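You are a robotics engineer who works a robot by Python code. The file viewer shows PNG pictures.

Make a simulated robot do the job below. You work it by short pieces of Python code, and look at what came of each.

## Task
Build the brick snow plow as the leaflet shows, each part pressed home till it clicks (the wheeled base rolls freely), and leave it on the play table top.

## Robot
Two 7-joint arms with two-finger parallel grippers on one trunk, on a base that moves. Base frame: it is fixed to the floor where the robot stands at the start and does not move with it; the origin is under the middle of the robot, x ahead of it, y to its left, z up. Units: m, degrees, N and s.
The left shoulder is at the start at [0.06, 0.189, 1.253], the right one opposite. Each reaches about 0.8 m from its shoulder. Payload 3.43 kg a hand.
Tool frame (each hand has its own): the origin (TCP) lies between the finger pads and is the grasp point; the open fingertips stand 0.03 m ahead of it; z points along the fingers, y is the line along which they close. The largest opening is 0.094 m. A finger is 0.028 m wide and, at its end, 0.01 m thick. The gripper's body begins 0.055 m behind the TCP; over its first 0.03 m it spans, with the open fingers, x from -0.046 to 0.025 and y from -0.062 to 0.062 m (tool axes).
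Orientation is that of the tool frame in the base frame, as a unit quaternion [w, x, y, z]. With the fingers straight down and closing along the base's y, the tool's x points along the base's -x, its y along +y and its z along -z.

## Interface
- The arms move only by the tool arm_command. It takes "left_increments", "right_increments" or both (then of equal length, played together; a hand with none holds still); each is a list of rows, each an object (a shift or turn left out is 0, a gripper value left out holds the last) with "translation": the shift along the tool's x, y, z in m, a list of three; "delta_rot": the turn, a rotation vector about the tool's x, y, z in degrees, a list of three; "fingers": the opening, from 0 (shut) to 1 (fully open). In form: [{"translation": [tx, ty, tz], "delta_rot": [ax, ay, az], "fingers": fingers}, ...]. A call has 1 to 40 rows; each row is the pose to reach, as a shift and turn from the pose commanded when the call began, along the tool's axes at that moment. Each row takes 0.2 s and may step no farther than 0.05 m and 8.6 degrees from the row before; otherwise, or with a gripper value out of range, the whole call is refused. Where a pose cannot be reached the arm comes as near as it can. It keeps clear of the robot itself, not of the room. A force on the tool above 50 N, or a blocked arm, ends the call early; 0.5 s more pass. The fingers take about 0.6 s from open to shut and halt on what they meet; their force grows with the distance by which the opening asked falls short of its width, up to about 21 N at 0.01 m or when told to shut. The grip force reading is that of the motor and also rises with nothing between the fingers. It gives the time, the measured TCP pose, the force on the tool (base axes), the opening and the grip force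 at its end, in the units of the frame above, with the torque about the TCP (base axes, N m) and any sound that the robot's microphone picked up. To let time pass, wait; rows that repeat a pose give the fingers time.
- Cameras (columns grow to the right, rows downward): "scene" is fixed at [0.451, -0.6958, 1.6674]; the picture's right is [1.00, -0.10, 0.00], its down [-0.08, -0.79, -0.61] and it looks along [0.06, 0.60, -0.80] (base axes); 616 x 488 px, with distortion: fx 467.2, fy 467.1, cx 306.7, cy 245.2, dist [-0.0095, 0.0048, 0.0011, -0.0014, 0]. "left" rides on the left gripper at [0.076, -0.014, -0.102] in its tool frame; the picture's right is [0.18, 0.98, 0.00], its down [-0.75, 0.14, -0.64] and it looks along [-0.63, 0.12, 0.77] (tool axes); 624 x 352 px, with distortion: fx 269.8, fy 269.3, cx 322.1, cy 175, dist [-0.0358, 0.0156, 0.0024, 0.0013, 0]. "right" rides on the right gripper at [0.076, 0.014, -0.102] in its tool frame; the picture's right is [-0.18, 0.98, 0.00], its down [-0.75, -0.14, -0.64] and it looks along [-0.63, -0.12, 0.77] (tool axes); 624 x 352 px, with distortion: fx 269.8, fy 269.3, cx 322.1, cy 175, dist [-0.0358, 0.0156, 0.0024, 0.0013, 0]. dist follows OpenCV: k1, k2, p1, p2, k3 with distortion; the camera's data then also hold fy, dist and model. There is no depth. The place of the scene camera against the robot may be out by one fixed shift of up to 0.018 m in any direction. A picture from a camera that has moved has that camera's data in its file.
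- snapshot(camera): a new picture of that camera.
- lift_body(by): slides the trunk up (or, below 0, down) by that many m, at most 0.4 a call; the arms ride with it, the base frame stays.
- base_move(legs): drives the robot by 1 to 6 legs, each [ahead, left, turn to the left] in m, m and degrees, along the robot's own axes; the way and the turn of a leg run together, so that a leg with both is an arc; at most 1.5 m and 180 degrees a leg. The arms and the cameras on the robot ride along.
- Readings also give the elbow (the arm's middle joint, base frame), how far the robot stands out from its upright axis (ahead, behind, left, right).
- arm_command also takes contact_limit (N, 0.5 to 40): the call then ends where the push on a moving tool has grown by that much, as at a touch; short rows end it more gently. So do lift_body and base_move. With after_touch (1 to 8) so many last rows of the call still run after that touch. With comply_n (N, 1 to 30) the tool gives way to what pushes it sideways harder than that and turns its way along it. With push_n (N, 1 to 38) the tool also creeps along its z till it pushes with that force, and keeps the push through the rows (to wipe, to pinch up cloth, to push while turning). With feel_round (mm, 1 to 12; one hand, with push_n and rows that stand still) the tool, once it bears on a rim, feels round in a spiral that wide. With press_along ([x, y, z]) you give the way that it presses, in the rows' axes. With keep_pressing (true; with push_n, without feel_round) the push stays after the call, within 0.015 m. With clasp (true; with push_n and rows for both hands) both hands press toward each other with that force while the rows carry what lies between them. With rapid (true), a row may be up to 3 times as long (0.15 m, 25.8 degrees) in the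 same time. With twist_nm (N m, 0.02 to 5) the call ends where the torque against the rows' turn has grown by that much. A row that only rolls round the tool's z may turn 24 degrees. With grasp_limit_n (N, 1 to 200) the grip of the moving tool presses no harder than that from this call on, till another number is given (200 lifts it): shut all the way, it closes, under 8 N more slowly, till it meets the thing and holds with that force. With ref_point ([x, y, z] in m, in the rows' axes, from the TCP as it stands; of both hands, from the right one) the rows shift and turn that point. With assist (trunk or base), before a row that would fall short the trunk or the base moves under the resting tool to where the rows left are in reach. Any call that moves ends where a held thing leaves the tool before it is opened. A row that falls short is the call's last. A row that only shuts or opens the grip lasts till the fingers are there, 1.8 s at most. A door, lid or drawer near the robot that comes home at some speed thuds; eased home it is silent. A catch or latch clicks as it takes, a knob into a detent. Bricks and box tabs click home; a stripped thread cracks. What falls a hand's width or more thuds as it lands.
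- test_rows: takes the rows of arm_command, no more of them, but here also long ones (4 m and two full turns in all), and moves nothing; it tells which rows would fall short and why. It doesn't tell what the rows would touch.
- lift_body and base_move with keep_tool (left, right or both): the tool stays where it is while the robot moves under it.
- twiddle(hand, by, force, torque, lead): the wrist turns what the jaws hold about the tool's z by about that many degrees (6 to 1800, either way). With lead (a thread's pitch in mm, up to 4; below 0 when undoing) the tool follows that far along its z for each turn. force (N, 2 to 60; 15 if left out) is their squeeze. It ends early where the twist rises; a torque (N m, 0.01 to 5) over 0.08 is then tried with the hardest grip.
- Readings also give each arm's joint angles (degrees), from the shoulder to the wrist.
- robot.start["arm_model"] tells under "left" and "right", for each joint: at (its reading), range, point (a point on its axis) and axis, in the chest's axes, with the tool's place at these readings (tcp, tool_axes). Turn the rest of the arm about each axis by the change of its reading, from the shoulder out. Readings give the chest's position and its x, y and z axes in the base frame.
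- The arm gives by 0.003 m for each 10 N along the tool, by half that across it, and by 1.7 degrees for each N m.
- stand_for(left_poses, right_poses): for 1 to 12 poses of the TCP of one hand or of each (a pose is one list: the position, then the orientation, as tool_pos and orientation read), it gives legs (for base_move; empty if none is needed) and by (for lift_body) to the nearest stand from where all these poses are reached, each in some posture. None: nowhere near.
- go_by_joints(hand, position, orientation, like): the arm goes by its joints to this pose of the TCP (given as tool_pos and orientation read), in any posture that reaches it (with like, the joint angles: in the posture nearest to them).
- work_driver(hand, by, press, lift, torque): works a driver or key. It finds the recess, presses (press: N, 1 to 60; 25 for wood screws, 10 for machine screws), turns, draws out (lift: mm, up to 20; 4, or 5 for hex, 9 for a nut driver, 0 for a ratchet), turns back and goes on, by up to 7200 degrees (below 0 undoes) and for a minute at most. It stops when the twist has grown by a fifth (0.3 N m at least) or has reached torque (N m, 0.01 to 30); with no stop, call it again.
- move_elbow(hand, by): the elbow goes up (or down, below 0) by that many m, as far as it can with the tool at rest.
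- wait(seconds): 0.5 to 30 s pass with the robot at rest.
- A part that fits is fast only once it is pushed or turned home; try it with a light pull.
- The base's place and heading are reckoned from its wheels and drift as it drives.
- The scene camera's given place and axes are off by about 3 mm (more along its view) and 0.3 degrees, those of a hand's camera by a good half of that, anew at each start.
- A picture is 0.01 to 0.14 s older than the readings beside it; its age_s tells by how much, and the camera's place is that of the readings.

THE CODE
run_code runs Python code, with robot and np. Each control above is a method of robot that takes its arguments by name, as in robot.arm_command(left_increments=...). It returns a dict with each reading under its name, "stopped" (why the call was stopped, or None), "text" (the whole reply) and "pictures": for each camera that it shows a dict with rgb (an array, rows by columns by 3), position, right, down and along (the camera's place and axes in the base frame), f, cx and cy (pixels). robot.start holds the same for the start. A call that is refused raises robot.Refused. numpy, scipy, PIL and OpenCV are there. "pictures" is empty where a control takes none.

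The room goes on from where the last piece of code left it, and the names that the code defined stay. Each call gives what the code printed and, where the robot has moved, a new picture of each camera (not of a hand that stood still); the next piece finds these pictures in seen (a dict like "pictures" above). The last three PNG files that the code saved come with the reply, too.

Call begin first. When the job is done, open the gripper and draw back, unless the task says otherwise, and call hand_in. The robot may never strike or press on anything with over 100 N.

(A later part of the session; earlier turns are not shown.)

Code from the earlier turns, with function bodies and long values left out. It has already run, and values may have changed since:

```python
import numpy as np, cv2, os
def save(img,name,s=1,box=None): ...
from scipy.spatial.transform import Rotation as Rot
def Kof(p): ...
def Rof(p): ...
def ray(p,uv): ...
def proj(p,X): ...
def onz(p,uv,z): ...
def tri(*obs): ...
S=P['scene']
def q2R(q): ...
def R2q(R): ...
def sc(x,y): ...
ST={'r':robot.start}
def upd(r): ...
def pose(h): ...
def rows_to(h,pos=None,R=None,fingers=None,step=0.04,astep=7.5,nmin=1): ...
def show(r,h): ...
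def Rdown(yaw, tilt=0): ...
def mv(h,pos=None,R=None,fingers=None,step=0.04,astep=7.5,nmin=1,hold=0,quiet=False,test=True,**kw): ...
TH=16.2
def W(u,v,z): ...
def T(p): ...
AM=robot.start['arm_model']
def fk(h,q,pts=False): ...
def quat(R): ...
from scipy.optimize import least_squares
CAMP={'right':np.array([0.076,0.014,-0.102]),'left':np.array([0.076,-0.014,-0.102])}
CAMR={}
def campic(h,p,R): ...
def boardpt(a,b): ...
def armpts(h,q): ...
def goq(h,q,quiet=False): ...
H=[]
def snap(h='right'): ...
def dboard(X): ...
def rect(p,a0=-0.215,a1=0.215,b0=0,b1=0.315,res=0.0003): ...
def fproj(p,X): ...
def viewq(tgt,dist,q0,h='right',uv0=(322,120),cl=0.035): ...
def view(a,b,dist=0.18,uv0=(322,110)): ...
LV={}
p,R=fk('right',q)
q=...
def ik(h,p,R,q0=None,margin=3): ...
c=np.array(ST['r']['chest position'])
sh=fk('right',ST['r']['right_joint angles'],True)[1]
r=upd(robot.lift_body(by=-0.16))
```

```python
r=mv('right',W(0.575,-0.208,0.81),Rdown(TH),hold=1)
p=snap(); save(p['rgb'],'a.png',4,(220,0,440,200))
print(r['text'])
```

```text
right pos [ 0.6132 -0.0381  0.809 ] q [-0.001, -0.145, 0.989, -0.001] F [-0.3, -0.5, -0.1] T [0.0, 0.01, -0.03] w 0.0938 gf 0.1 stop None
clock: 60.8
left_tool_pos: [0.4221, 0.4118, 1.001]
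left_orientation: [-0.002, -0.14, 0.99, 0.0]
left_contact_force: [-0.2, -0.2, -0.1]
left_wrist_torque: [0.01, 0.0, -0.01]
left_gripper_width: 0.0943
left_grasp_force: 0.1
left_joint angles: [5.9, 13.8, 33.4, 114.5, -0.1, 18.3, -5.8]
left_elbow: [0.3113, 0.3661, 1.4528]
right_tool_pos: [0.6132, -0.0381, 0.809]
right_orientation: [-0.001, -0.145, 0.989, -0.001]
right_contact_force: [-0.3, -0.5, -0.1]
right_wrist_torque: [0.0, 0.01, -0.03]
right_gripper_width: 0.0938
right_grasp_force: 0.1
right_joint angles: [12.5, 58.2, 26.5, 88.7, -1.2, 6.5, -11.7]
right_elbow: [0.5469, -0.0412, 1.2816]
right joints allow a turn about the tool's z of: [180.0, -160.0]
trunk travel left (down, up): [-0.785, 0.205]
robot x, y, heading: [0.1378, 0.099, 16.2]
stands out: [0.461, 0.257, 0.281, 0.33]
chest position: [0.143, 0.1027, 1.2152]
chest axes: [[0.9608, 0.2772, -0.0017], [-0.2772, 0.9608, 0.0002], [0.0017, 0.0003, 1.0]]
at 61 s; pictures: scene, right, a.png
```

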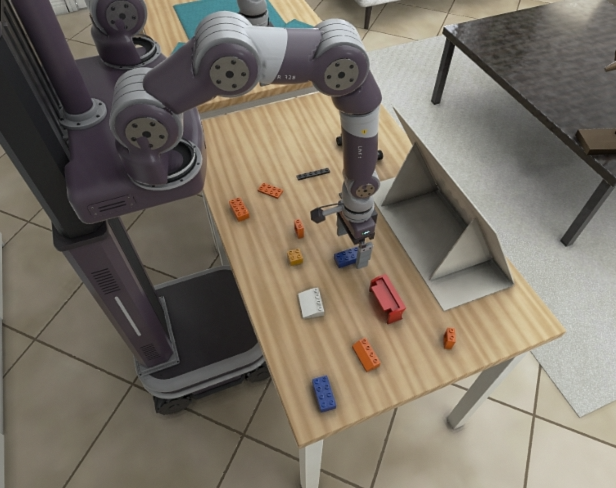

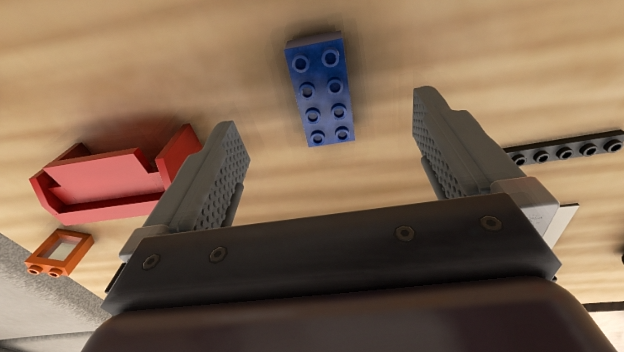

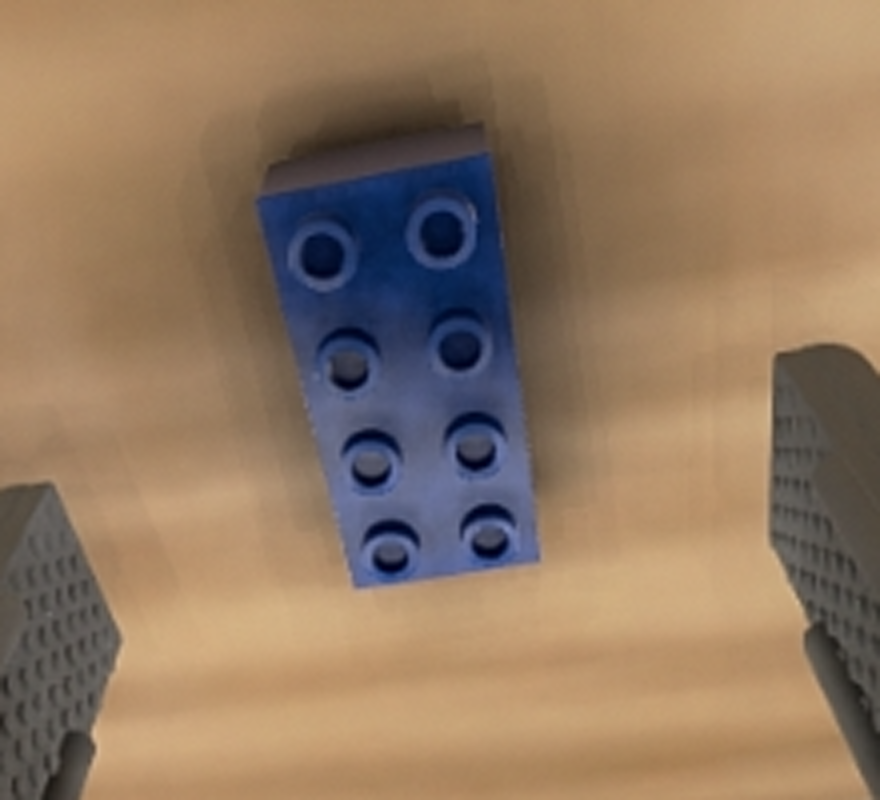

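```python
def snap(h='right'):
    p=robot.snapshot(camera=h)['pictures'][h]; p['hand']=h; p['w']=ST['r'][h+'_gripper_width']; p['tp'],p['tR']=pose(h); H.append(p); return p
CAL=[]
b1=W(0.581,-0.208,0.75)
for yaw,tilt,dz,off in [(0,0,0.06,0),(0,0,0.13,0.02),(0,-20,0.07,0.0),(0,20,0.07,0),(45,0,0.06,0),(90,0,0.06,0),(90,20,0.07,0),(135,0,0.07,0),(90,0,0.12,0.02),(0,0,0.07,0.01),(-45,0,0.06,0),(-90,0,0.06,0),(-90,20,0.07,0),(-135,0,0.07,0),(-60,0,0.10,0)]:
    R=Rdown(TH+yaw,tilt); pos=b1-R[:,2]*dz+R[:,0]*(off+0.01)
    t=robot.test_rows(right_increments=rows_to('right',pos,R))['text']
    if 'every row' not in t: print(yaw,tilt,t); continue
    r=mv('right',pos,R,hold=2,quiet=True)
    if r['stopped']: print(r['text']); break
    robot.wait(seconds=0.5); CAL.append(snap())
print(len(CAL))
def montage(ims,cols):
    h,w=ims[0].shape[:2]; rows=(len(ims)+cols-1)//cols; M=np.zeros((rows*h,cols*w,3),np.uint8)
    for i,im in enumerate(ims): M[i//cols*h:(i//cols+1)*h,i%cols*w:(i%cols+1)*w]=im
    return M
save(montage([p['rgb'][:220,150:500] for p in CAL],4),'a.png')
```

```text
15
at 97 s; pictures: scene, right, a.png
```

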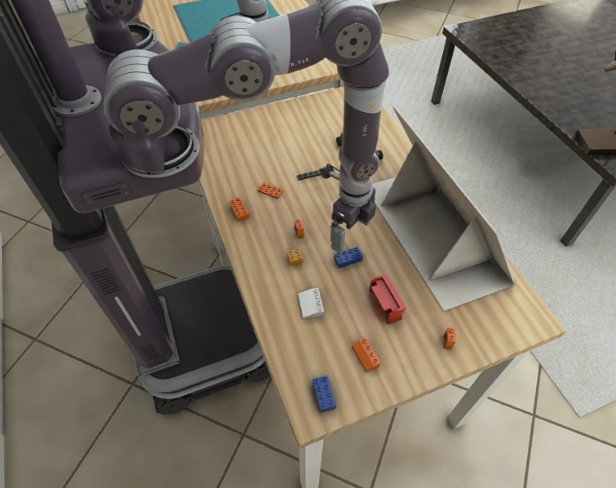

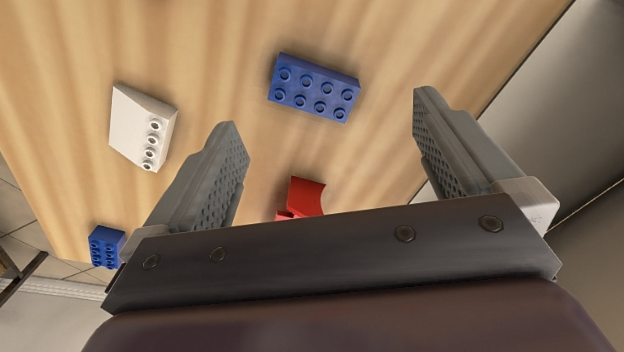

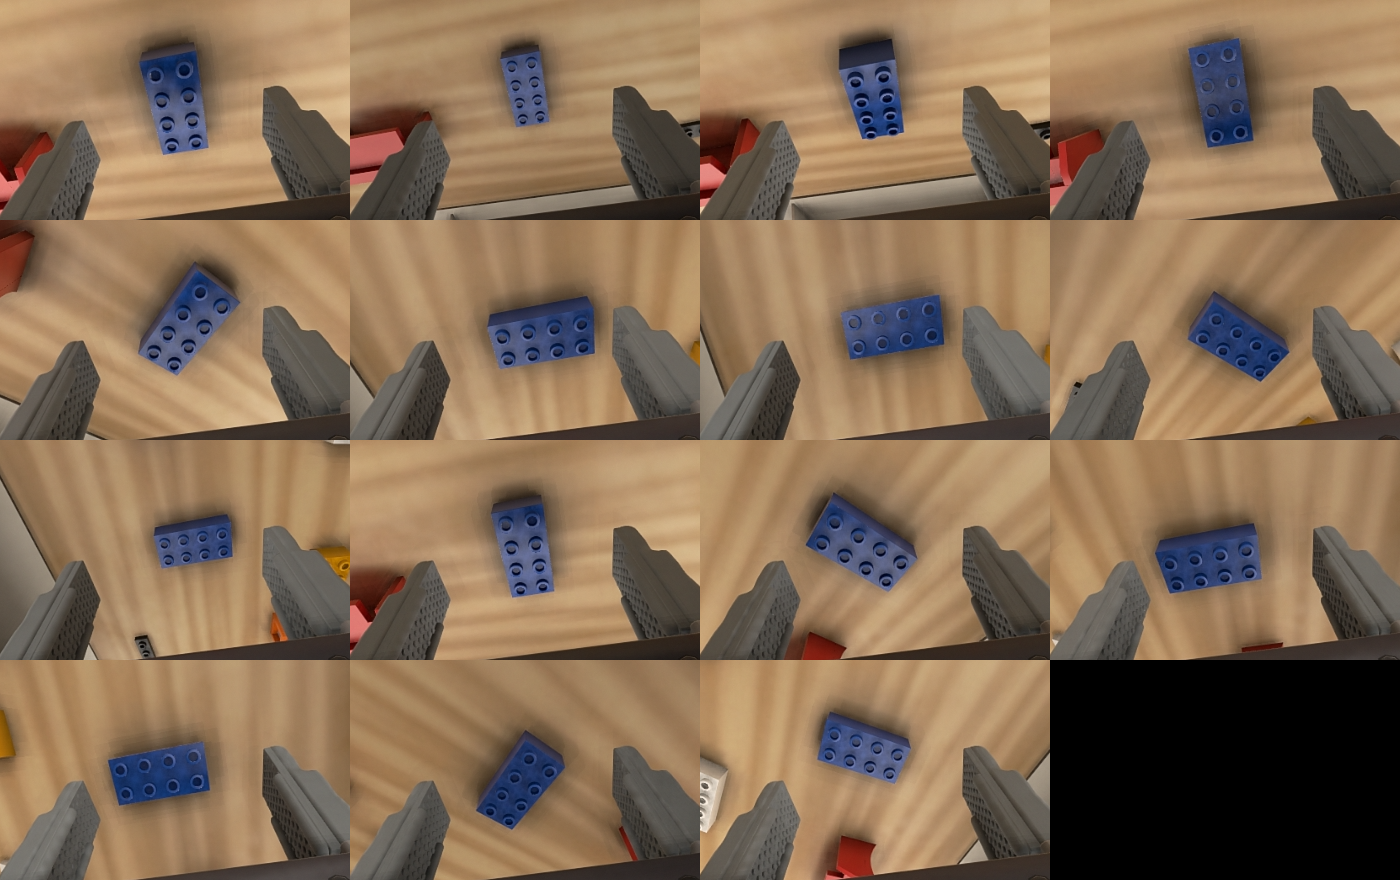

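```python
src=r'''
from scipy.spatial import ConvexHull
from scipy.ndimage import map_coordinates, gaussian_filter, gaussian_filter1d
PT=0.016; BH=0.0192; PH=0.0064; SR=0.0047; SI=0.0032; SH=0.0045
def Rz(a): return Rot.from_euler('z',a,degrees=True).as_matrix()
def boxv(x0,x1,y0,y1,z0,z1): return np.array([[x,y,z] for x in (x0,x1) for y in (y0,y1) for z in (z0,z1)],float)
def prismv(prof,y0,y1): return np.array([[x,y,z] for x,z in prof for y in (y0,y1)],float)
def hull(v):
    h=ConvexHull(v); E=[]
    for e in h.equations:
        if not any(np.allclose(e,f,atol=1e-6) for f in E): E.append(e)
    E=np.array(E); on=np.abs(v@E[:,:3].T+E[:,3])<1e-7
    ed=[(v[i],v[j]) for i in range(len(v)) for j in range(i) if (on[i]&on[j]).sum()>=2]
    return E,ed
class Model:
    def __init__(s): s.X=np.zeros((0,3));s.T=np.zeros((0,3));s.k=np.zeros(0,int);s.solids=[]
    def add(s,X,Tn,k): s.X=np.r_[s.X,X];s.T=np.r_[s.T,Tn];s.k=np.r_[s.k,np.full(len(X),k)]
    def line(s,a,b,k=0,ds=0.0015):
        a=np.array(a,float);b=np.array(b,float);L=np.linalg.norm(b-a);n=max(1,int((L-0.0016)/ds))
        t=(0.0008+(np.arange(n)+.5)*(L-0.0016)/n)/L
        s.add(a+t[:,None]*(b-a),np.tile((b-a)/L,(n,1)),k)
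    def solid(s,v,edges=True,k=0):
        E,ed=hull(v); s.solids.append(E)
        if edges:
            for a,b in ed: s.line(a,b,k)
        return s
    def circle(s,c,r,k,n=14,ax=((1,0,0),(0,1,0))):
        a=np.arange(n)*2*np.pi/n; e1,e2=np.array(ax,float)
        s.add(np.array(c)+r*(np.outer(np.cos(a),e1)+np.outer(np.sin(a),e2)),np.outer(-np.sin(a),e1)+np.outer(np.cos(a),e2),k)
    def stud(s,x,y,z):
        s.circle((x,y,z+SH),SR,1); s.circle((x,y,z+SH),SI,2,10); s.circle((x,y,z),SR,3)
        a=np.arange(10)*2*np.pi/10
        E=[[np.cos(t),np.sin(t),0,-(np.cos(t)*x+np.sin(t)*y+SR*0.95)] for t in a]+[[0,0,1,-(z+SH)],[0,0,-1,z]]
        s.solids.append(np.array(E))
    def moved(s,p,R):
        m=Model(); m.X=s.X@R.T+p; m.T=s.T@R.T; m.k=s.k.copy()
        m.solids=[np.c_[E[:,:3]@R.T,E[:,3]-(E[:,:3]@R.T)@p] for E in s.solids]; return m
    def __add__(s,o):
        m=Model(); m.X=np.r_[s.X,o.X];m.T=np.r_[s.T,o.T];m.k=np.r_[s.k,o.k];m.solids=s.solids+o.solids; return m
def brick(nx,ny,h,gap=0.0001):
    m=Model(); m.solid(boxv(-nx*PT/2+gap,nx*PT/2-gap,-ny*PT/2+gap,ny*PT/2-gap,0,h))
    for i in range(nx):
        for j in range(ny): m.stud((i-(nx-1)/2)*PT,(j-(ny-1)/2)*PT,h)
    return m
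def blocked(X,o,solids,eps=0.00015):
    D=o-X; out=np.zeros(len(X),bool)
    for E in solids:
        a=X@E[:,:3].T+E[:,3]+eps; b=D@E[:,:3].T
        with np.errstate(divide='ignore',invalid='ignore'): t=-a/b
        t0=np.max(np.where(b<0,t,0),axis=1); t1=np.min(np.where(b>0,t,1),axis=1)
        out|=(np.maximum(t0,0)<t1)&~np.any((b==0)&(a>0),axis=1)
    return out
CORR={'right':np.zeros(6),'left':np.zeros(6)}
def toolof(p):
    h=p['hand']; R=Rof(p)@CAMR[h].T; return np.array(p['position'])-R@CAMP[h],R
def cam(p,corr=None):
    if p.get('hand') not in CORR: return p
    c=CORR[p['hand']] if corr is None else corr
    R=Rof(p)@CAMR[p['hand']].T
    Rc=R@Rot.from_rotvec(c[3:]).as_matrix()@CAMR[p['hand']]
    d=dict(p); d.update(position=np.array(p['position'])+R@c[:3],right=Rc[:,0],down=Rc[:,1],along=Rc[:,2],hand=None); return d
def gripsolids(p,m=0.0012):
    if p.get('hand') not in CORR: return []
    tp,tR=toolof(p); w=p['w']/2; g=Model()
    for s in (1,-1):
        v=np.array([[x*sx,s*y,z] for sx in (1,-1) for x,y,z in [(0.011+m,w-m/2,0.03+m),(0.011+m,w+0.008+m,0.03+m),(0.0145+m,w-m/2,0.0),(0.0145+m,w+0.017+m,0.008),(0.0145+m,w-m/2,-0.06),(0.0145+m,w+0.024+m,-0.06)]])
        g.solid(v,False)
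    g.solid(boxv(-0.046,0.027,-0.065,0.065,-0.09,-0.053),False)
    return g.moved(tp,tR).solids
def visible(m,p,extra=(),c=None):
    c=cam(p) if c is None else c
    uv=fproj(c,m.X); hh,ww=p['rgb'].shape[:2]
    ok=(uv[:,0]>3)&(uv[:,0]<ww-4)&(uv[:,1]>3)&(uv[:,1]<hh-4)&((m.X-c['position'])@c['along']>0.02)
    idx=np.where(ok)[0]
    ok[idx]=~blocked(m.X[idx],np.array(c['position']),list(m.solids)+list(extra)+gripsolids(p))
    return ok
def prep(p):
    if 'fl' not in p: p['fl']=np.sqrt(p['rgb'].astype(np.float32)/255.)*255 if False else p['rgb'].astype(np.float32)
    return p['fl']
def measure(m,p,rad,extra=(),kinds=(0,1,2),c=None,gmin=3.0):
    c=cam(p) if c is None else c
    idx=np.where(visible(m,p,extra,c)&np.isin(m.k,kinds))[0]
    if len(idx)==0: return idx,np.zeros((0,2)),np.zeros((0,2)),np.zeros(0)
    uv=fproj(c,m.X[idx]); t=fproj(c,m.X[idx]+m.T[idx]*1e-4)-uv; t/=np.linalg.norm(t,axis=1)[:,None]+1e-12; n=np.c_[-t[:,1],t[:,0]]
    s=np.arange(-rad-1,rad+1.01,0.2); im=prep(p); prof=0
    for a in (-0.8,0,0.8):
        q=uv[:,None,:]+s[None,:,None]*n[:,None,:]+a*t[:,None,:]
        prof=prof+cv2.remap(im,q[...,0].astype(np.float32),q[...,1].astype(np.float32),cv2.INTER_CUBIC)/3
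    g=np.linalg.norm(gaussian_filter1d(prof,2.2,axis=1,order=1,mode='nearest'),axis=2)*5
    pk=np.zeros_like(g); pk[:,1:-1]=g[:,1:-1]*((g[:,1:-1]>=g[:,:-2])&(g[:,1:-1]>g[:,2:])); pk[:,np.abs(s)>rad]=0
    j=np.argmax(np.sqrt(pk)*np.exp(-0.5*(s/(0.7*rad))**2),axis=1); j=np.clip(j,1,len(s)-2); I=np.arange(len(j))
    g0,g1,g2=g[I,j-1],g[I,j],g[I,j+1]; d=s[j]+0.2*np.clip(0.5*(g0-g2)/(g0-2*g1+g2-1e-9),-1,1)
    wt=np.where(pk[I,j]>gmin,np.minimum(1,pk[I,j]/20.),0)*np.where(m.k[idx]==0,1,0.7)
    ok=wt>0
    return idx[ok],(uv+d[:,None]*n)[ok],n[ok],wt[ok]
def fit(model,pics,posef,x0,scale,rads=(4,3,2,1.5,1.2,1.0),extra=(),kinds=(0,1,2),prior=None,camf=None,verbose=True):
    x=np.array(x0,float); scale=np.array(scale,float); xs=x.copy()
    mf=model if callable(model) else (lambda x:model)
    for rad in rads:
        m=mf(x); obs=[]
        for i,p in enumerate(pics):
            c=cam(p) if camf is None else camf(p,x)
            ex=extra(p) if callable(extra) else extra
            obs.append(measure(m.moved(*posef(x,p)),p,rad,ex,kinds if rad<2.5 else (0,),c))
        def res(y,raw=False):
            xx=x+y*scale; m=mf(xx); out=[]
            for p,(idx,q,n,wt) in zip(pics,obs):
                t,R=posef(xx,p); c=cam(p) if camf is None else camf(p,xx)
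                e=((fproj(c,m.X[idx]@R.T+t)-q)*n).sum(1); out.append(e if raw else e*wt)
            if raw: return out
            out.append((xx-xs)/scale*(0.01 if prior is None else np.array(prior)))
            return np.concatenate(out)
        s=least_squares(res,np.zeros(len(x)),loss='soft_l1',f_scale=0.25*rad,diff_step=None,jac='2-point',max_nfev=15)
        e=res(s.x,True); x=x+s.x*scale
    if verbose: print(' fit n',[len(a) for a in e],'mad',[round(float(np.median(np.abs(a))),2) if len(a) else None for a in e])
    return x
def overlay(items,p,s=5,box=None,extra=(),kinds=(0,1,2),size=None,gain=1.0):
    c=cam(p); pts=[]; allsol=sum([m.solids for m in items],[])
    for m in items:
        ok=visible(m,p,list(extra)+allsol)&np.isin(m.k,kinds); pts.append(fproj(c,m.X[ok]))
    A=np.concatenate(pts); hh,ww=p['rgb'].shape[:2]
    if box is None:
        if size is None: box=(max(0,int(A[:,0].min())-12),max(0,int(A[:,1].min())-12),min(ww,int(A[:,0].max())+12),min(hh,int(A[:,1].max())+12))
        else:
            cx,cy=(A.min(0)+A.max(0))/2; x0=int(np.clip(cx-size[0]/2,0,ww-size[0])); y0=int(np.clip(cy-size[1]/2,0,hh-size[1])); box=(x0,y0,x0+size[0],y0+size[1])
    im=p['rgb'][box[1]:box[3],box[0]:box[2]]
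    if gain!=1: im=(255*(im/255.)**(1/gain)).astype(np.uint8)
    im=cv2.resize(im,None,fx=s,fy=s,interpolation=cv2.INTER_CUBIC)
    for q,col in zip(pts,[(0,255,0),(0,255,255),(255,0,255),(255,255,0)]*5):
        for u,v in q: cv2.circle(im,(int(round(((u-box[0]+.5)*s-.5)*8)),int(round(((v-box[1]+.5)*s-.5)*8))),8,col,-1,cv2.LINE_AA,3)
    return im
'''
exec(src)
print([np.round((toolof(p)[0]-p['tp'])*1000,1) for p in CAL[:4]])
m24=brick(4,2,BH)
f4=lambda x,p:(x[:3],Rz(x[3]))
res=[]
for p in CAL:
    x=fit(m24,[p],f4,[0.616,-0.038,0.731,11],[1e-3,1e-3,1e-3,1],rads=(8,6,4,3,2,1.5,1),verbose=False); res.append(x); print(x)
save(montage([overlay([m24.moved(*f4(x,0))],p,3,size=(140,130)) for p,x in list(zip(CAL,res))[:12]],4),'a.png')
```

```text
[array([ 1.2,  0.6, -0.2]), array([-1.8,  0.6,  0.6]), array([-0.4,  0.1, -1.8]), array([-0.3,  0.6, -0. ])]
[ 0.6237 -0.0375  0.7117 10.2236]
[ 0.6238 -0.0358  0.7024 10.2744]
[ 0.61   -0.0383  0.7376 16.0365]
[ 0.6139 -0.0369  0.7408 16.0551]
[ 0.6127 -0.0394  0.7393 16.2679]
[ 0.614  -0.0395  0.7379 16.4391]
[ 0.6138 -0.041   0.7378 16.1125]
[ 0.6183 -0.0395  0.7394 16.3731]
[ 0.6135 -0.0408  0.7375 16.2562]
[ 0.6228 -0.0364  0.7113 10.1164]
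[ 0.6199 -0.0417  0.7193 16.3429]
[ 0.6143 -0.0358  0.7391 16.285 ]
[ 0.6162 -0.0357  0.7378 16.5003]
[ 0.6178 -0.037   0.7383 16.1943]
[ 0.6175 -0.0408  0.7224 16.2259]
at 97 s; pictures: a.png
```

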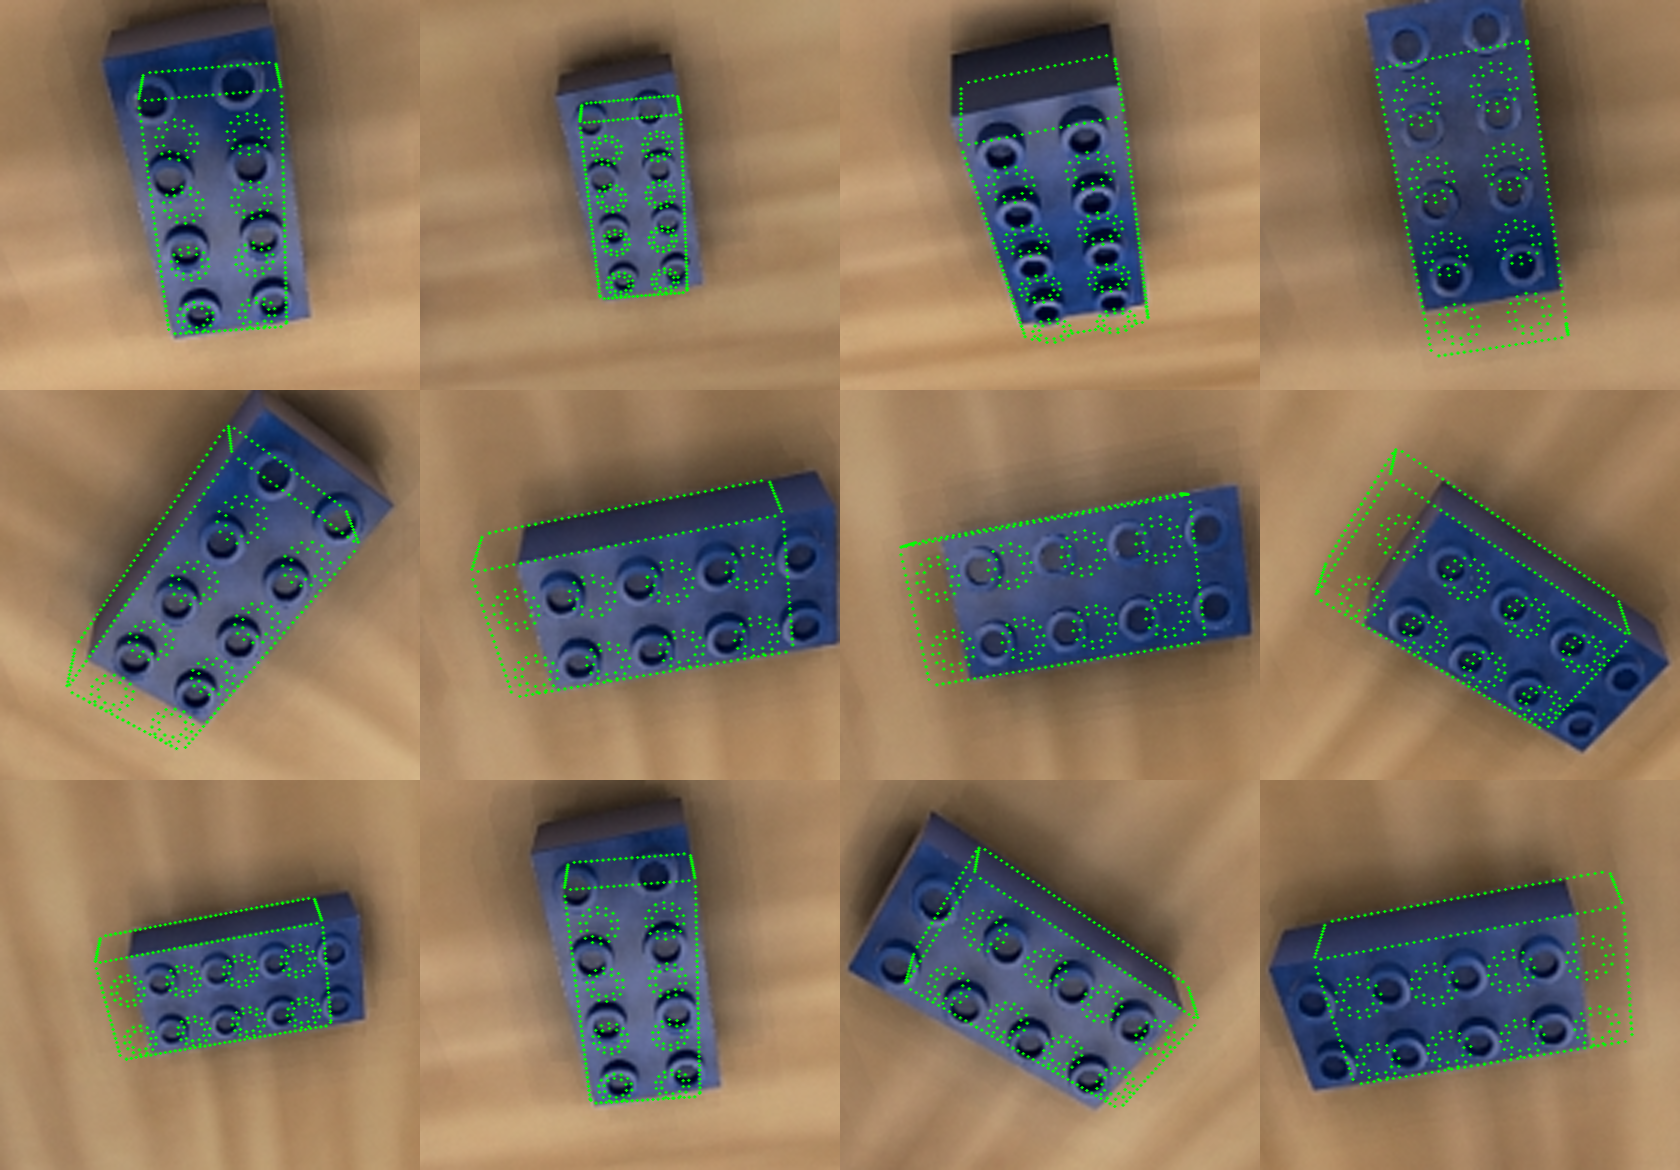

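```python
res=[]
for p in CAL:
    x=fit(m24,[p],f4,[0.6055,-0.0405,0.738,16.2],[1e-3,1e-3,1e-3,1],rads=(7,5,4,3,2,1.5,1),verbose=False); res.append(x); print(T(x[:3])*1000,x[3].round(2))
save(montage([overlay([m24.moved(*f4(x,0))],p,3,size=(140,130)) for p,x in list(zip(CAL,res))[:12]],4),'a.png')
```

```text
[ 569.4188 -207.5406  738.9237] 16.21
[ 570.8683 -205.9097  737.1796] 16.05
[ 568.2935 -207.0404  737.3937] 16.22
[ 568.2667 -206.7043  740.5973] 16.18
[ 567.2521 -209.0206  739.983 ] 16.21
[ 568.7292 -209.686   738.6035] 16.38
[ 568.1041 -210.8011  739.4178] 16.17
[ 570.457  -210.3837  739.1682] 16.36
[ 568.0401 -210.7762  738.261 ] 16.33
[ 567.7347 -206.2544  739.3222] 16.28
[ 569.5077 -206.3367  738.9871] 16.32
[ 570.2918 -205.5802  739.3667] 16.25
[ 571.2661 -206.1064  739.1192] 16.37
[ 571.6541 -207.7406  738.8251] 16.16
[ 570.9915 -206.1396  739.0135] 16.28
at 97 s; pictures: a.png
```

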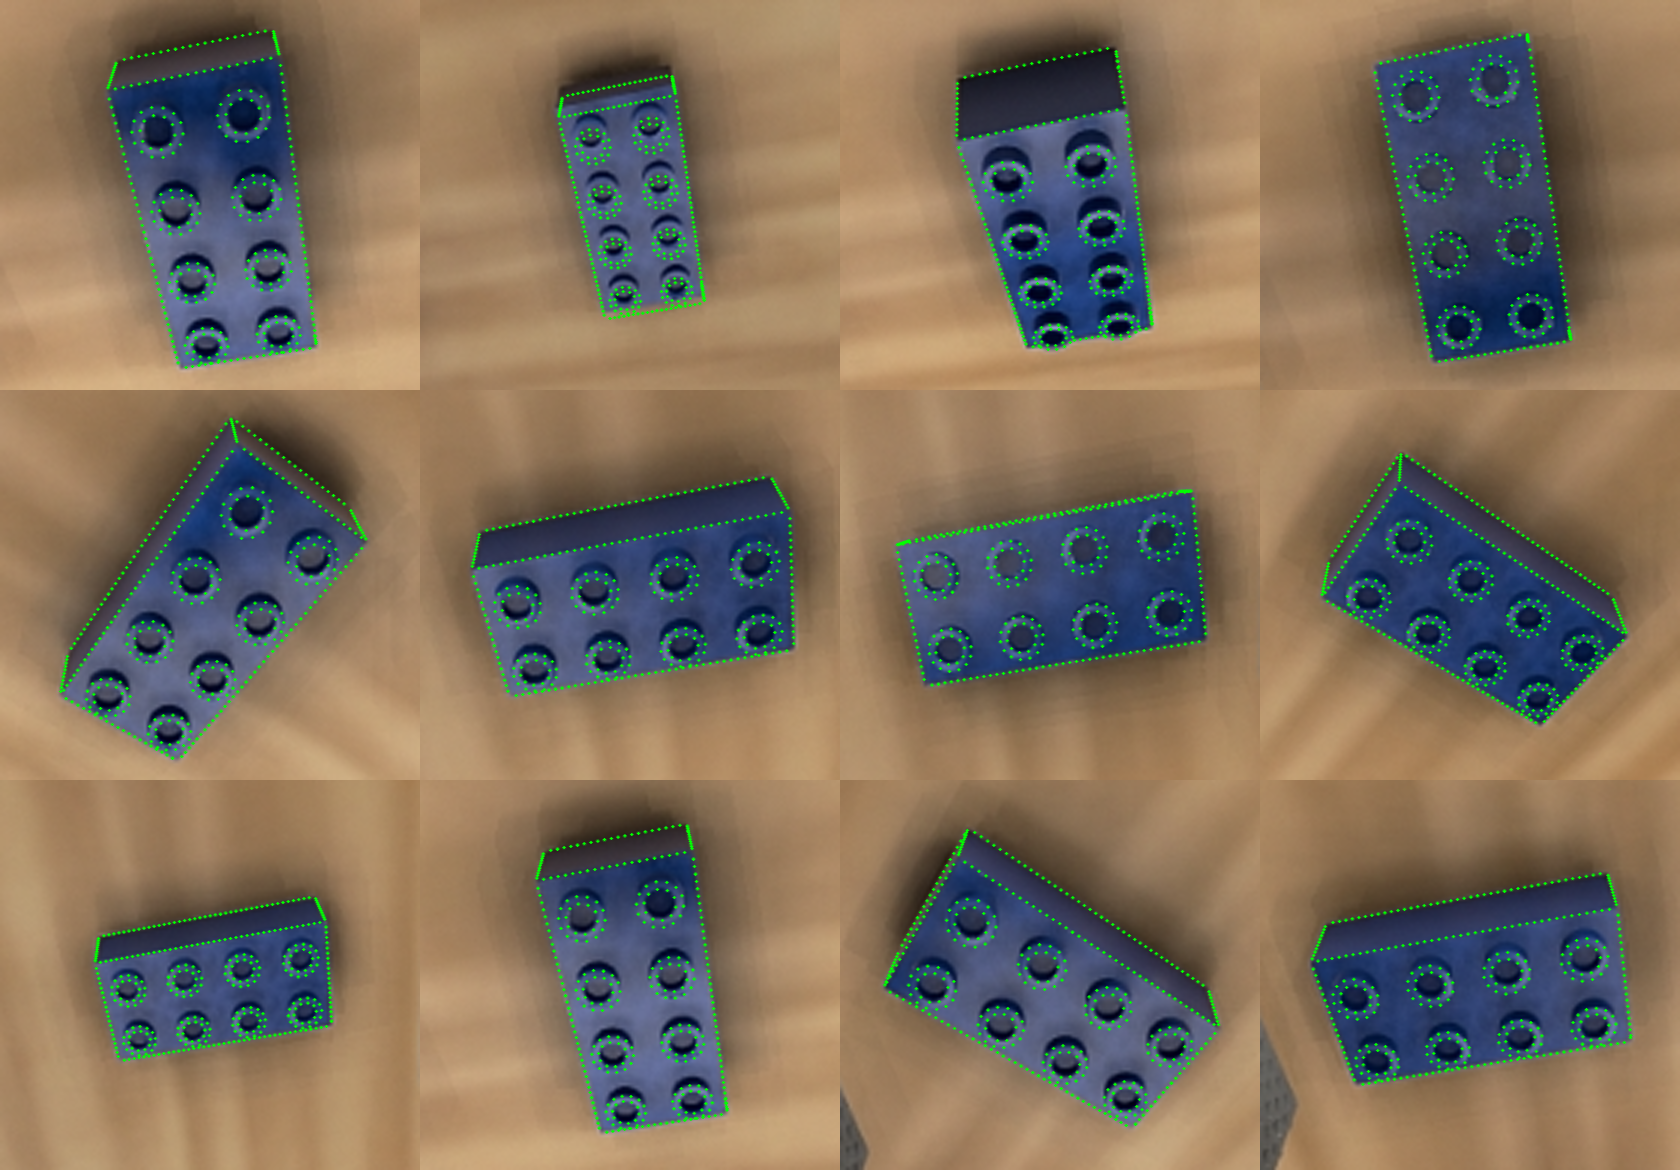

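```python
def snap(h='right',settle=True):
    if settle: upd(robot.wait(seconds=0.5))
    p=robot.snapshot(camera=h)['pictures'][h]; p['hand']=h; p['w']=ST['r'][h+'_gripper_width']; p['tp'],p['tR']=pose(h); H.append(p); return p
r=mv('right',W(0.565,-0.208,0.81),Rdown(TH),hold=1,quiet=True)
def step(h,t=(0,0,0),rv=(0,0,0),n=1,hold=1,fingers=None,**kw):
    rows=[{'translation':[float(a)*i/n for a in t],'delta_rot':[float(a)*i/n for a in rv]} for i in range(1,n+1)]
    rows+=[dict(rows[-1]) for _ in range(hold)]
    if fingers is not None:
        for d in rows: d['fingers']=float(fingers)
    return upd(robot.arm_command(**{h+'_increments':rows},**kw))
for t in [(0,0,0),(0,0,0),(0,0,0),(0.001,0,0),(0.001,0,0),(-0.001,0,0),(-0.001,0,0),(0,0.001,0),(0,0.001,0),(0,-0.001,0),(0,-0.001,0),(0,0,0.005),(0,0,-0.005),(0.0003,0,0),(0,0.0003,0)]:
    r=step('right',t); a=np.array(r['right_tool_pos']); p=snap()
    x=fit(m24,[p],f4,[0.6055,-0.0395,0.739,16.2],[1e-3,1e-3,1e-3,1],rads=(5,3,2,1.5,1),verbose=False)
    tp,tR=toolof(p)
    print(t,(T(a)*1000).round(1),(T(p['tp'])*1000).round(1),(T(tp)*1000).round(1),'rel',(T(tp-x[:3])*1000).round(2),x[3].round(2))
```

```text
(0, 0, 0) [ 565.9 -207.4  811.7] [ 565.9 -207.4  811.6] [ 564.9 -209.   810.3] rel [-7.96 -1.06 72.78] 16.18
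(0, 0, 0) [ 565.9 -207.4  811.6] [ 565.9 -207.4  811.7] [ 564.9 -209.   810.3] rel [-7.95 -1.07 72.83] 16.15
(0, 0, 0) [ 565.9 -207.4  811.6] [ 565.9 -207.4  811.6] [ 564.9 -209.   810.3] rel [-7.96 -1.07 72.71] 16.17
(0.001, 0, 0) [ 564.6 -208.1  811.1] [ 564.8 -208.8  810.9] [ 563.1 -208.1  810.8] rel [-9.38 -0.81 71.94] 16.16
(0.001, 0, 0) [ 563.4 -208.1  811.7] [ 563.3 -208.   811.7] [ 562.3 -206.9  811.9] rel [-4.87 -0.1  71.68] 16.33
(-0.001, 0, 0) [ 563.6 -207.9  811.8] [ 563.8 -207.9  811.9] [ 562.8 -206.7  812.1] rel [-4.42  0.   71.83] 16.26
(-0.001, 0, 0) [ 564.7 -206.5  810.6] [ 564.8 -206.5  810.7] [ 564.6 -208.   811.8] rel [-3.12 -0.18 71.19] 16.26
(0, 0.001, 0) [ 564.7 -206.   810.6] [ 564.7 -206.   810.6] [ 564.7 -206.2  811.3] rel [-3.16  1.19 71.31] 16.3
(0, 0.001, 0) [ 564.4 -205.4  809.4] [ 564.9 -205.2  809.6] [ 564.5 -205.7  810.4] rel [-3.32  1.81 70.71] 16.38
(0, -0.001, 0) [ 565.7 -206.4  810.3] [ 565.4 -206.3  810.2] [ 564.3 -205.5  811. ] rel [-3.71  1.31 70.99] 16.25
(0, -0.001, 0) [ 565.6 -207.7  810.2] [ 565.8 -207.7  810.3] [ 564.4 -207.   811.2] rel [-2.8  -0.29 71.38] 16.23
(0, 0, 0.005) [ 564.1 -208.8  806. ] [ 564.3 -208.8  806.2] [ 565.  -207.6  805.7] rel [-3.   -0.91 66.1 ] 16.15
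(0, 0, -0.005) [ 565.  -207.4  810.9] [ 565.1 -207.4  810.8] [ 565.1 -208.   809. ] rel [-2.9  -0.61 70.36] 16.22
(0.0003, 0, 0) [ 565.1 -207.4  810.8] [ 565.1 -207.4  810.9] [ 565.1 -208.   809.1] rel [-2.89 -0.61 70.41] 16.26
(0, 0.0003, 0) [ 565.1 -207.4  810.9] [ 565.1 -207.4  810.8] [ 565.1 -208.   809. ] rel [-2.88 -0.61 70.38] 16.27
at 115 s; pictures: scene, right
```

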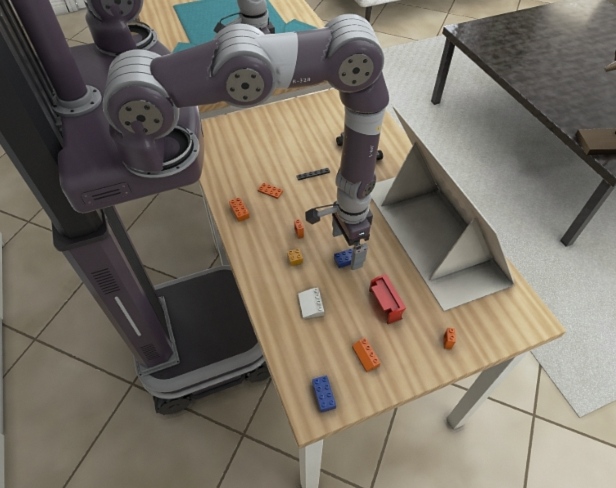

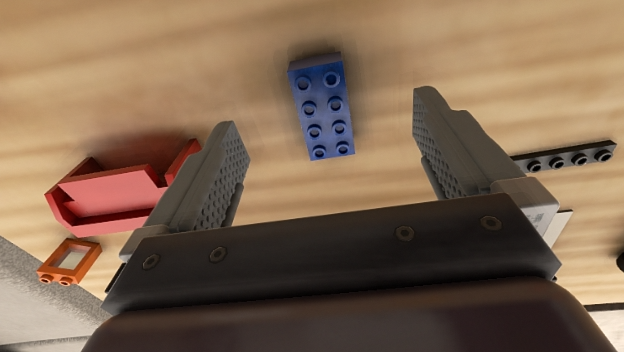

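```python
src2=r'''
def gradim(p,sig):
    key=('g',sig)
    if key not in p:
        im=cv2.GaussianBlur(prep(p),(0,0),0.7)
        gx=cv2.Sobel(im,cv2.CV_32F,1,0,ksize=3)/8; gy=cv2.Sobel(im,cv2.CV_32F,0,1,ksize=3)/8
        J=np.dstack([(gx*gx).sum(2),(gx*gy).sum(2),(gy*gy).sum(2)])
        mag=np.sqrt(J[...,0]+J[...,2])+1e-6
        J=J/(mag**2)[...,None]*(np.minimum(mag,18)/18)[...,None]
        p[key]=cv2.GaussianBlur(J,(0,0),sig) if sig else J
    return p[key]
def coarse(model,p,t,R,rng=0.012,d=0.001,yaws=(0,),extra=(),kinds=(0,1),zs=(0,),top=False):
    c=cam(p); J=gradim(p,0.8); best=[]
    g=np.arange(-rng,rng+1e-9,d); G=np.array([[a,b,z] for a in g for b in g for z in zs])
    gs=gripsolids(p)
    for yw in yaws:
        RR=Rz(yw)@R; m=model.moved(t,RR)
        idx=np.where(visible(m,p,extra,c)&np.isin(m.k,kinds))[0]
        uv0=fproj(c,m.X[idx]); tt=fproj(c,m.X[idx]+m.T[idx]*1e-4)-uv0; tt/=np.linalg.norm(tt,axis=1)[:,None]+1e-12; n=np.c_[-tt[:,1],tt[:,0]]
        uv=fproj(c,m.X[idx][None]+G[:,None,:]).astype(np.float32)
        Jv=cv2.remap(J,uv[...,0],uv[...,1],cv2.INTER_LINEAR)
        a=Jv[...,0]*n[:,0]**2+2*Jv[...,1]*n[:,0]*n[:,1]+Jv[...,2]*n[:,1]**2
        sc_=(1.5*a-0.5*(Jv[...,0]+Jv[...,2])).mean(1); j=np.argmax(sc_); best.append((sc_[j],t+G[j],yw))
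    b=max(best,key=lambda a:a[0]); return b[1],b[2],b[0]
f4=lambda x,p:(x[:3],Rz(x[3]))
def locate(model,p,t,yaw,rng=0.012,yaws=(-6,-3,0,3,6),extra=(),zprior=0.3,verbose=True,kinds=(0,1,2)):
    t2,dy,s=coarse(model,p,np.array(t,float),Rz(yaw),rng,0.001 if rng>0.004 else 0.0005,yaws,extra)
    x=fit(model,[p],f4,np.r_[t2,yaw+dy],[1e-3,1e-3,1e-3,1],rads=(2.4,2,1.5,1.2,1,1),extra=extra,prior=[0.01,0.01,zprior,0.01],verbose=verbose,kinds=kinds)
    if verbose: print(' score %.2f'%s,'uvz',(T(x[:3])*1000).round(1),'yaw %.2f'%(x[3]-TH))
    return x
'''
exec(src2)
A=[];b=[];tl=[]
f6=lambda x,p:(x[:3],Rot.from_rotvec([x[4],x[5],0],degrees=True).as_matrix()@Rz(x[3]))
for p in CAL+H[-15:]:
    x=locate(m24,p,[0.6055,-0.0395,0.739],16.2,rng=0.006,yaws=(0,),verbose=False)
    tp,tR=toolof(p); x[:3]+=(p['tp']-tp)/2*(p not in []) if False else (p['tp']-tp)/2
    A.append(np.c_[np.eye(3),-tR]); b.append(x[:3]); tl.append(x[3])
wts=np.repeat([1]*15+[0.3]*15,3)
A=np.vstack(A);b=np.concatenate(b)
sol=np.linalg.lstsq(A*wts[:,None],b*wts,rcond=None)[0]
print(T(sol[:3])*1000,sol[3:]*1000); print(((A@sol-b).reshape(-1,3)*1000).round(1)); print(np.round(tl,2))
```

```text
[ 569.7853 -208.2607  739.7441] [-1.66   -1.2353 -0.7628]
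[[-0.8  0.5 -0.1]
 [-0.2 -0.7  0.8]
 [-0.   0.1  0.2]
 [-0.3 -0.1 -1. ]
 [-0.   0.3 -1.1]
 [-0.3 -0.  -0.1]
 [ 0.3  0.2  0.4]
 [ 0.1  0.1  0.5]
 [ 0.1  0.3  0.3]
 [ 0.2 -0.9  0.5]
 [-0.  -0.1  0.2]
 [ 1.1  0.3 -0.3]
 [ 0.1 -0.2  0.1]
 [-0.2 -0.1  0.3]
 [-0.3  0.1  0.1]
 [ 0.5  0.2 -0.2]
 [ 0.5  0.2 -0.2]
 [ 0.5  0.2 -0.2]
 [ 0.5  0.8 -0.3]
 [ 0.3  0.4 -1.1]
 [ 0.3  0.4 -1.2]
 [ 0.2  0.1 -1. ]
 [ 0.2  0.4 -0.6]
 [ 0.   0.3 -0.3]
 [-0.5  0.1 -0.6]
 [ 0.2  0.1 -0.4]
 [ 0.4  0.4 -0.9]
 [ 0.1  0.1 -0.6]
 [ 0.1  0.1 -0.6]
 [ 0.1  0.1 -0.5]]
[16.21 16.21 16.23 16.18 16.2  16.38 16.17 16.36 16.33 16.28 16.32 16.25 16.36 16.15 16.28 16.26 16.23 16.24 16.32 16.33 16.26 16.26 16.3  16.38 16.25 16.22
 16.16 16.21 16.27 16.26]
at 115 s; pictures: none, as the robot has not moved
```

```python
CORR['right'][:3]=sol[3:]; ZT=0.7397
BL=[]
c0=W(0.605,-0.347,0.765)
for yaw,tilt,dz in [(0,0,0.07),(0,-30,0.07),(60,-15,0.075),(90,-25,0.075),(90,20,0.07)]:
    R=Rdown(TH+yaw,tilt); pos=c0-R[:,2]*dz+R[:,0]*0.01
    t=robot.test_rows(right_increments=rows_to('right',pos,R))['text']
    if 'every row' not in t: print(yaw,tilt,t); continue
    r=mv('right',pos,R,hold=1,quiet=True)
    if r['stopped']: print(r['text']); break
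    BL.append(snap())
save(montage([p['rgb'][:210,200:440] for p in BL],3),'a.png',2.4)
```

```text
at 129 s; pictures: scene, right, a.png
```

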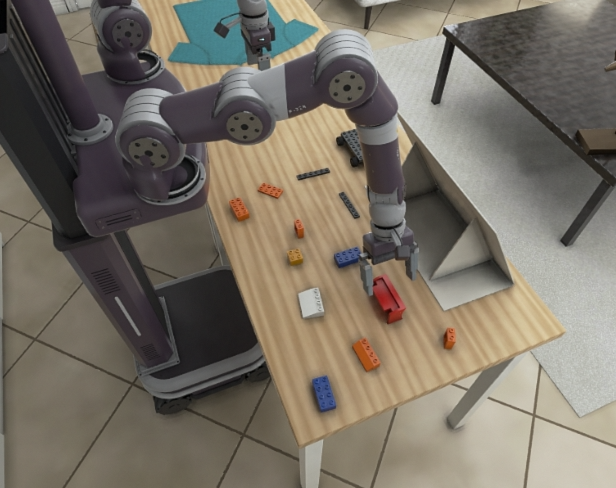

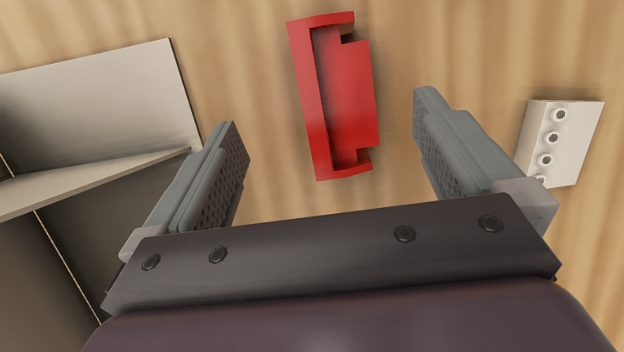

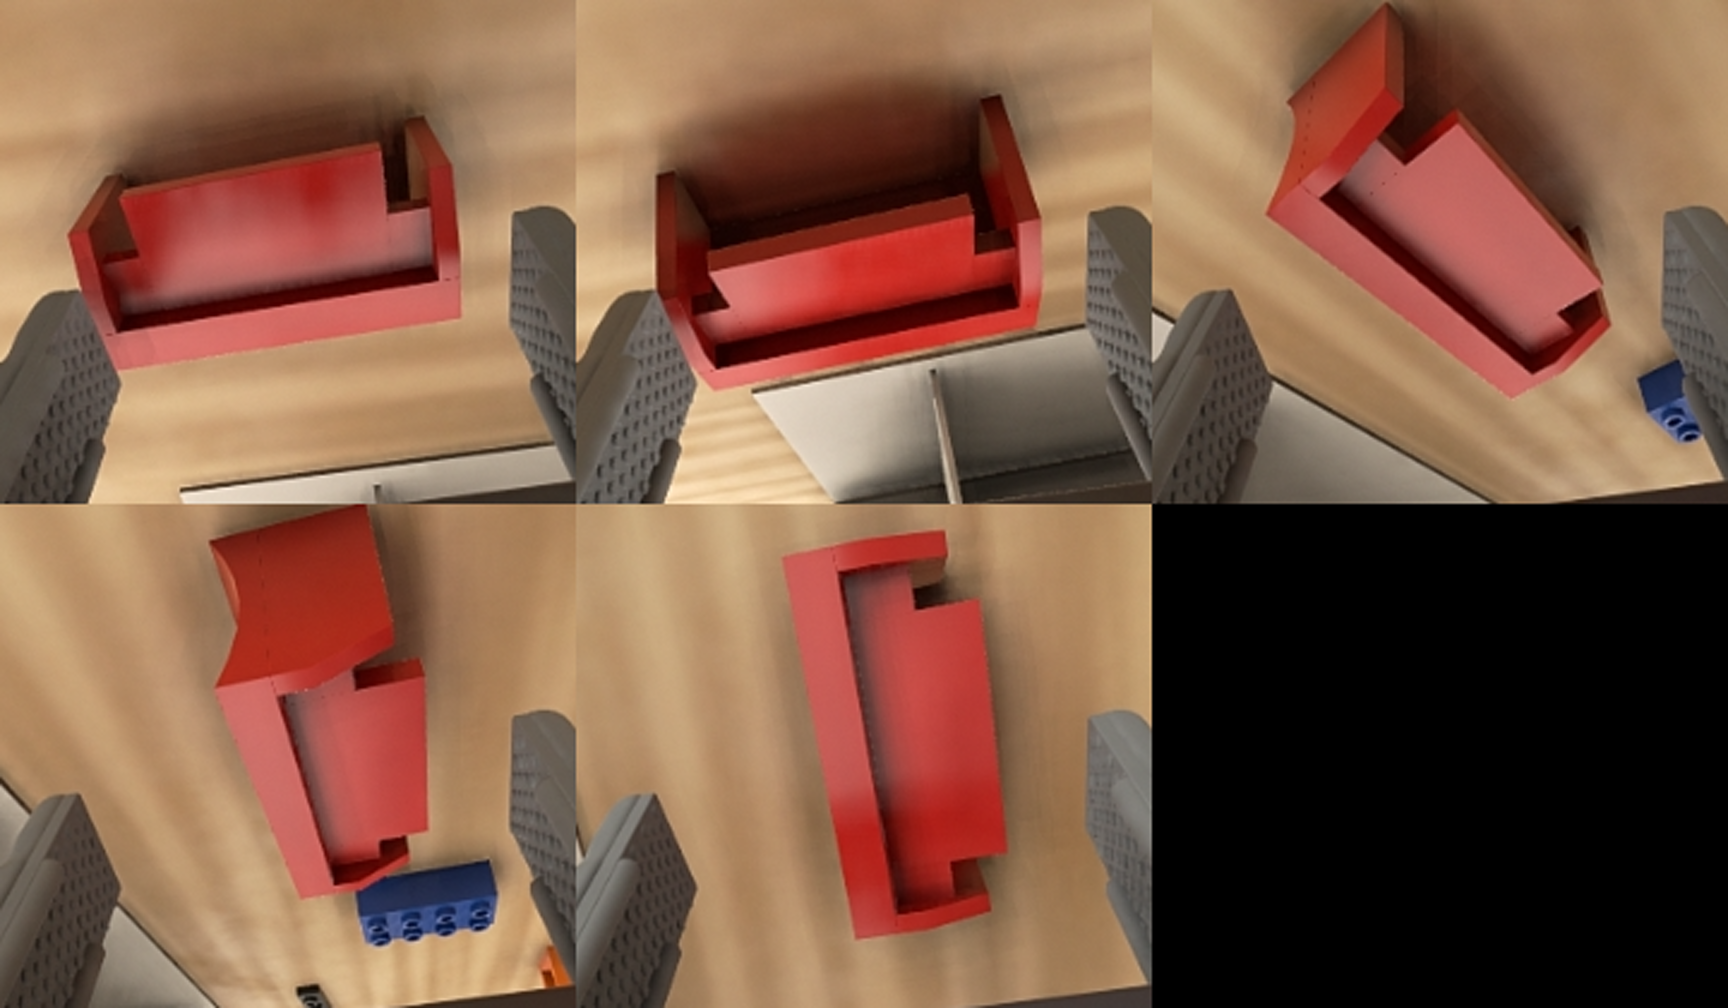

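```python
r=mv('right',W(0.52,-0.25,0.93),Rdown(TH))
r=upd(robot.base_move(legs=[[0.08,0,0]])); print(r['stopped'],T(r['chest position']))
def go(h,pos=None,R=None,**kw):
    t=robot.test_rows(**{h+'_increments':rows_to(h,pos,R)})['text']
    if 'every row' not in t: print(t); raise RuntimeError('not reachable')
    kw.setdefault('hold',1); kw.setdefault('quiet',True)
    r=mv(h,pos,R,**kw)
    if r['stopped']: print(r['text']); raise RuntimeError('stopped')
    return r
go('left',W(0.76,0.17,0.88),Rdown(TH-90))
go('left',W(0.772,0.165,0.85),Rdown(TH-90))
CL=[snap('left')]
save(CL[0]['rgb'],'a.png',4,(200,0,460,220))
```

```text
right pos [ 0.5698 -0.0948  0.9322] q [-0.002, -0.142, 0.99, 0.002] F [0.1, 0.1, 0.1] T [-0.03, -0.01, 0.01] w 0.0938 gf 0.1 stop None
None [0.2449 0.0602 1.1788]
at 139 s; pictures: scene, right, left, a.png
```

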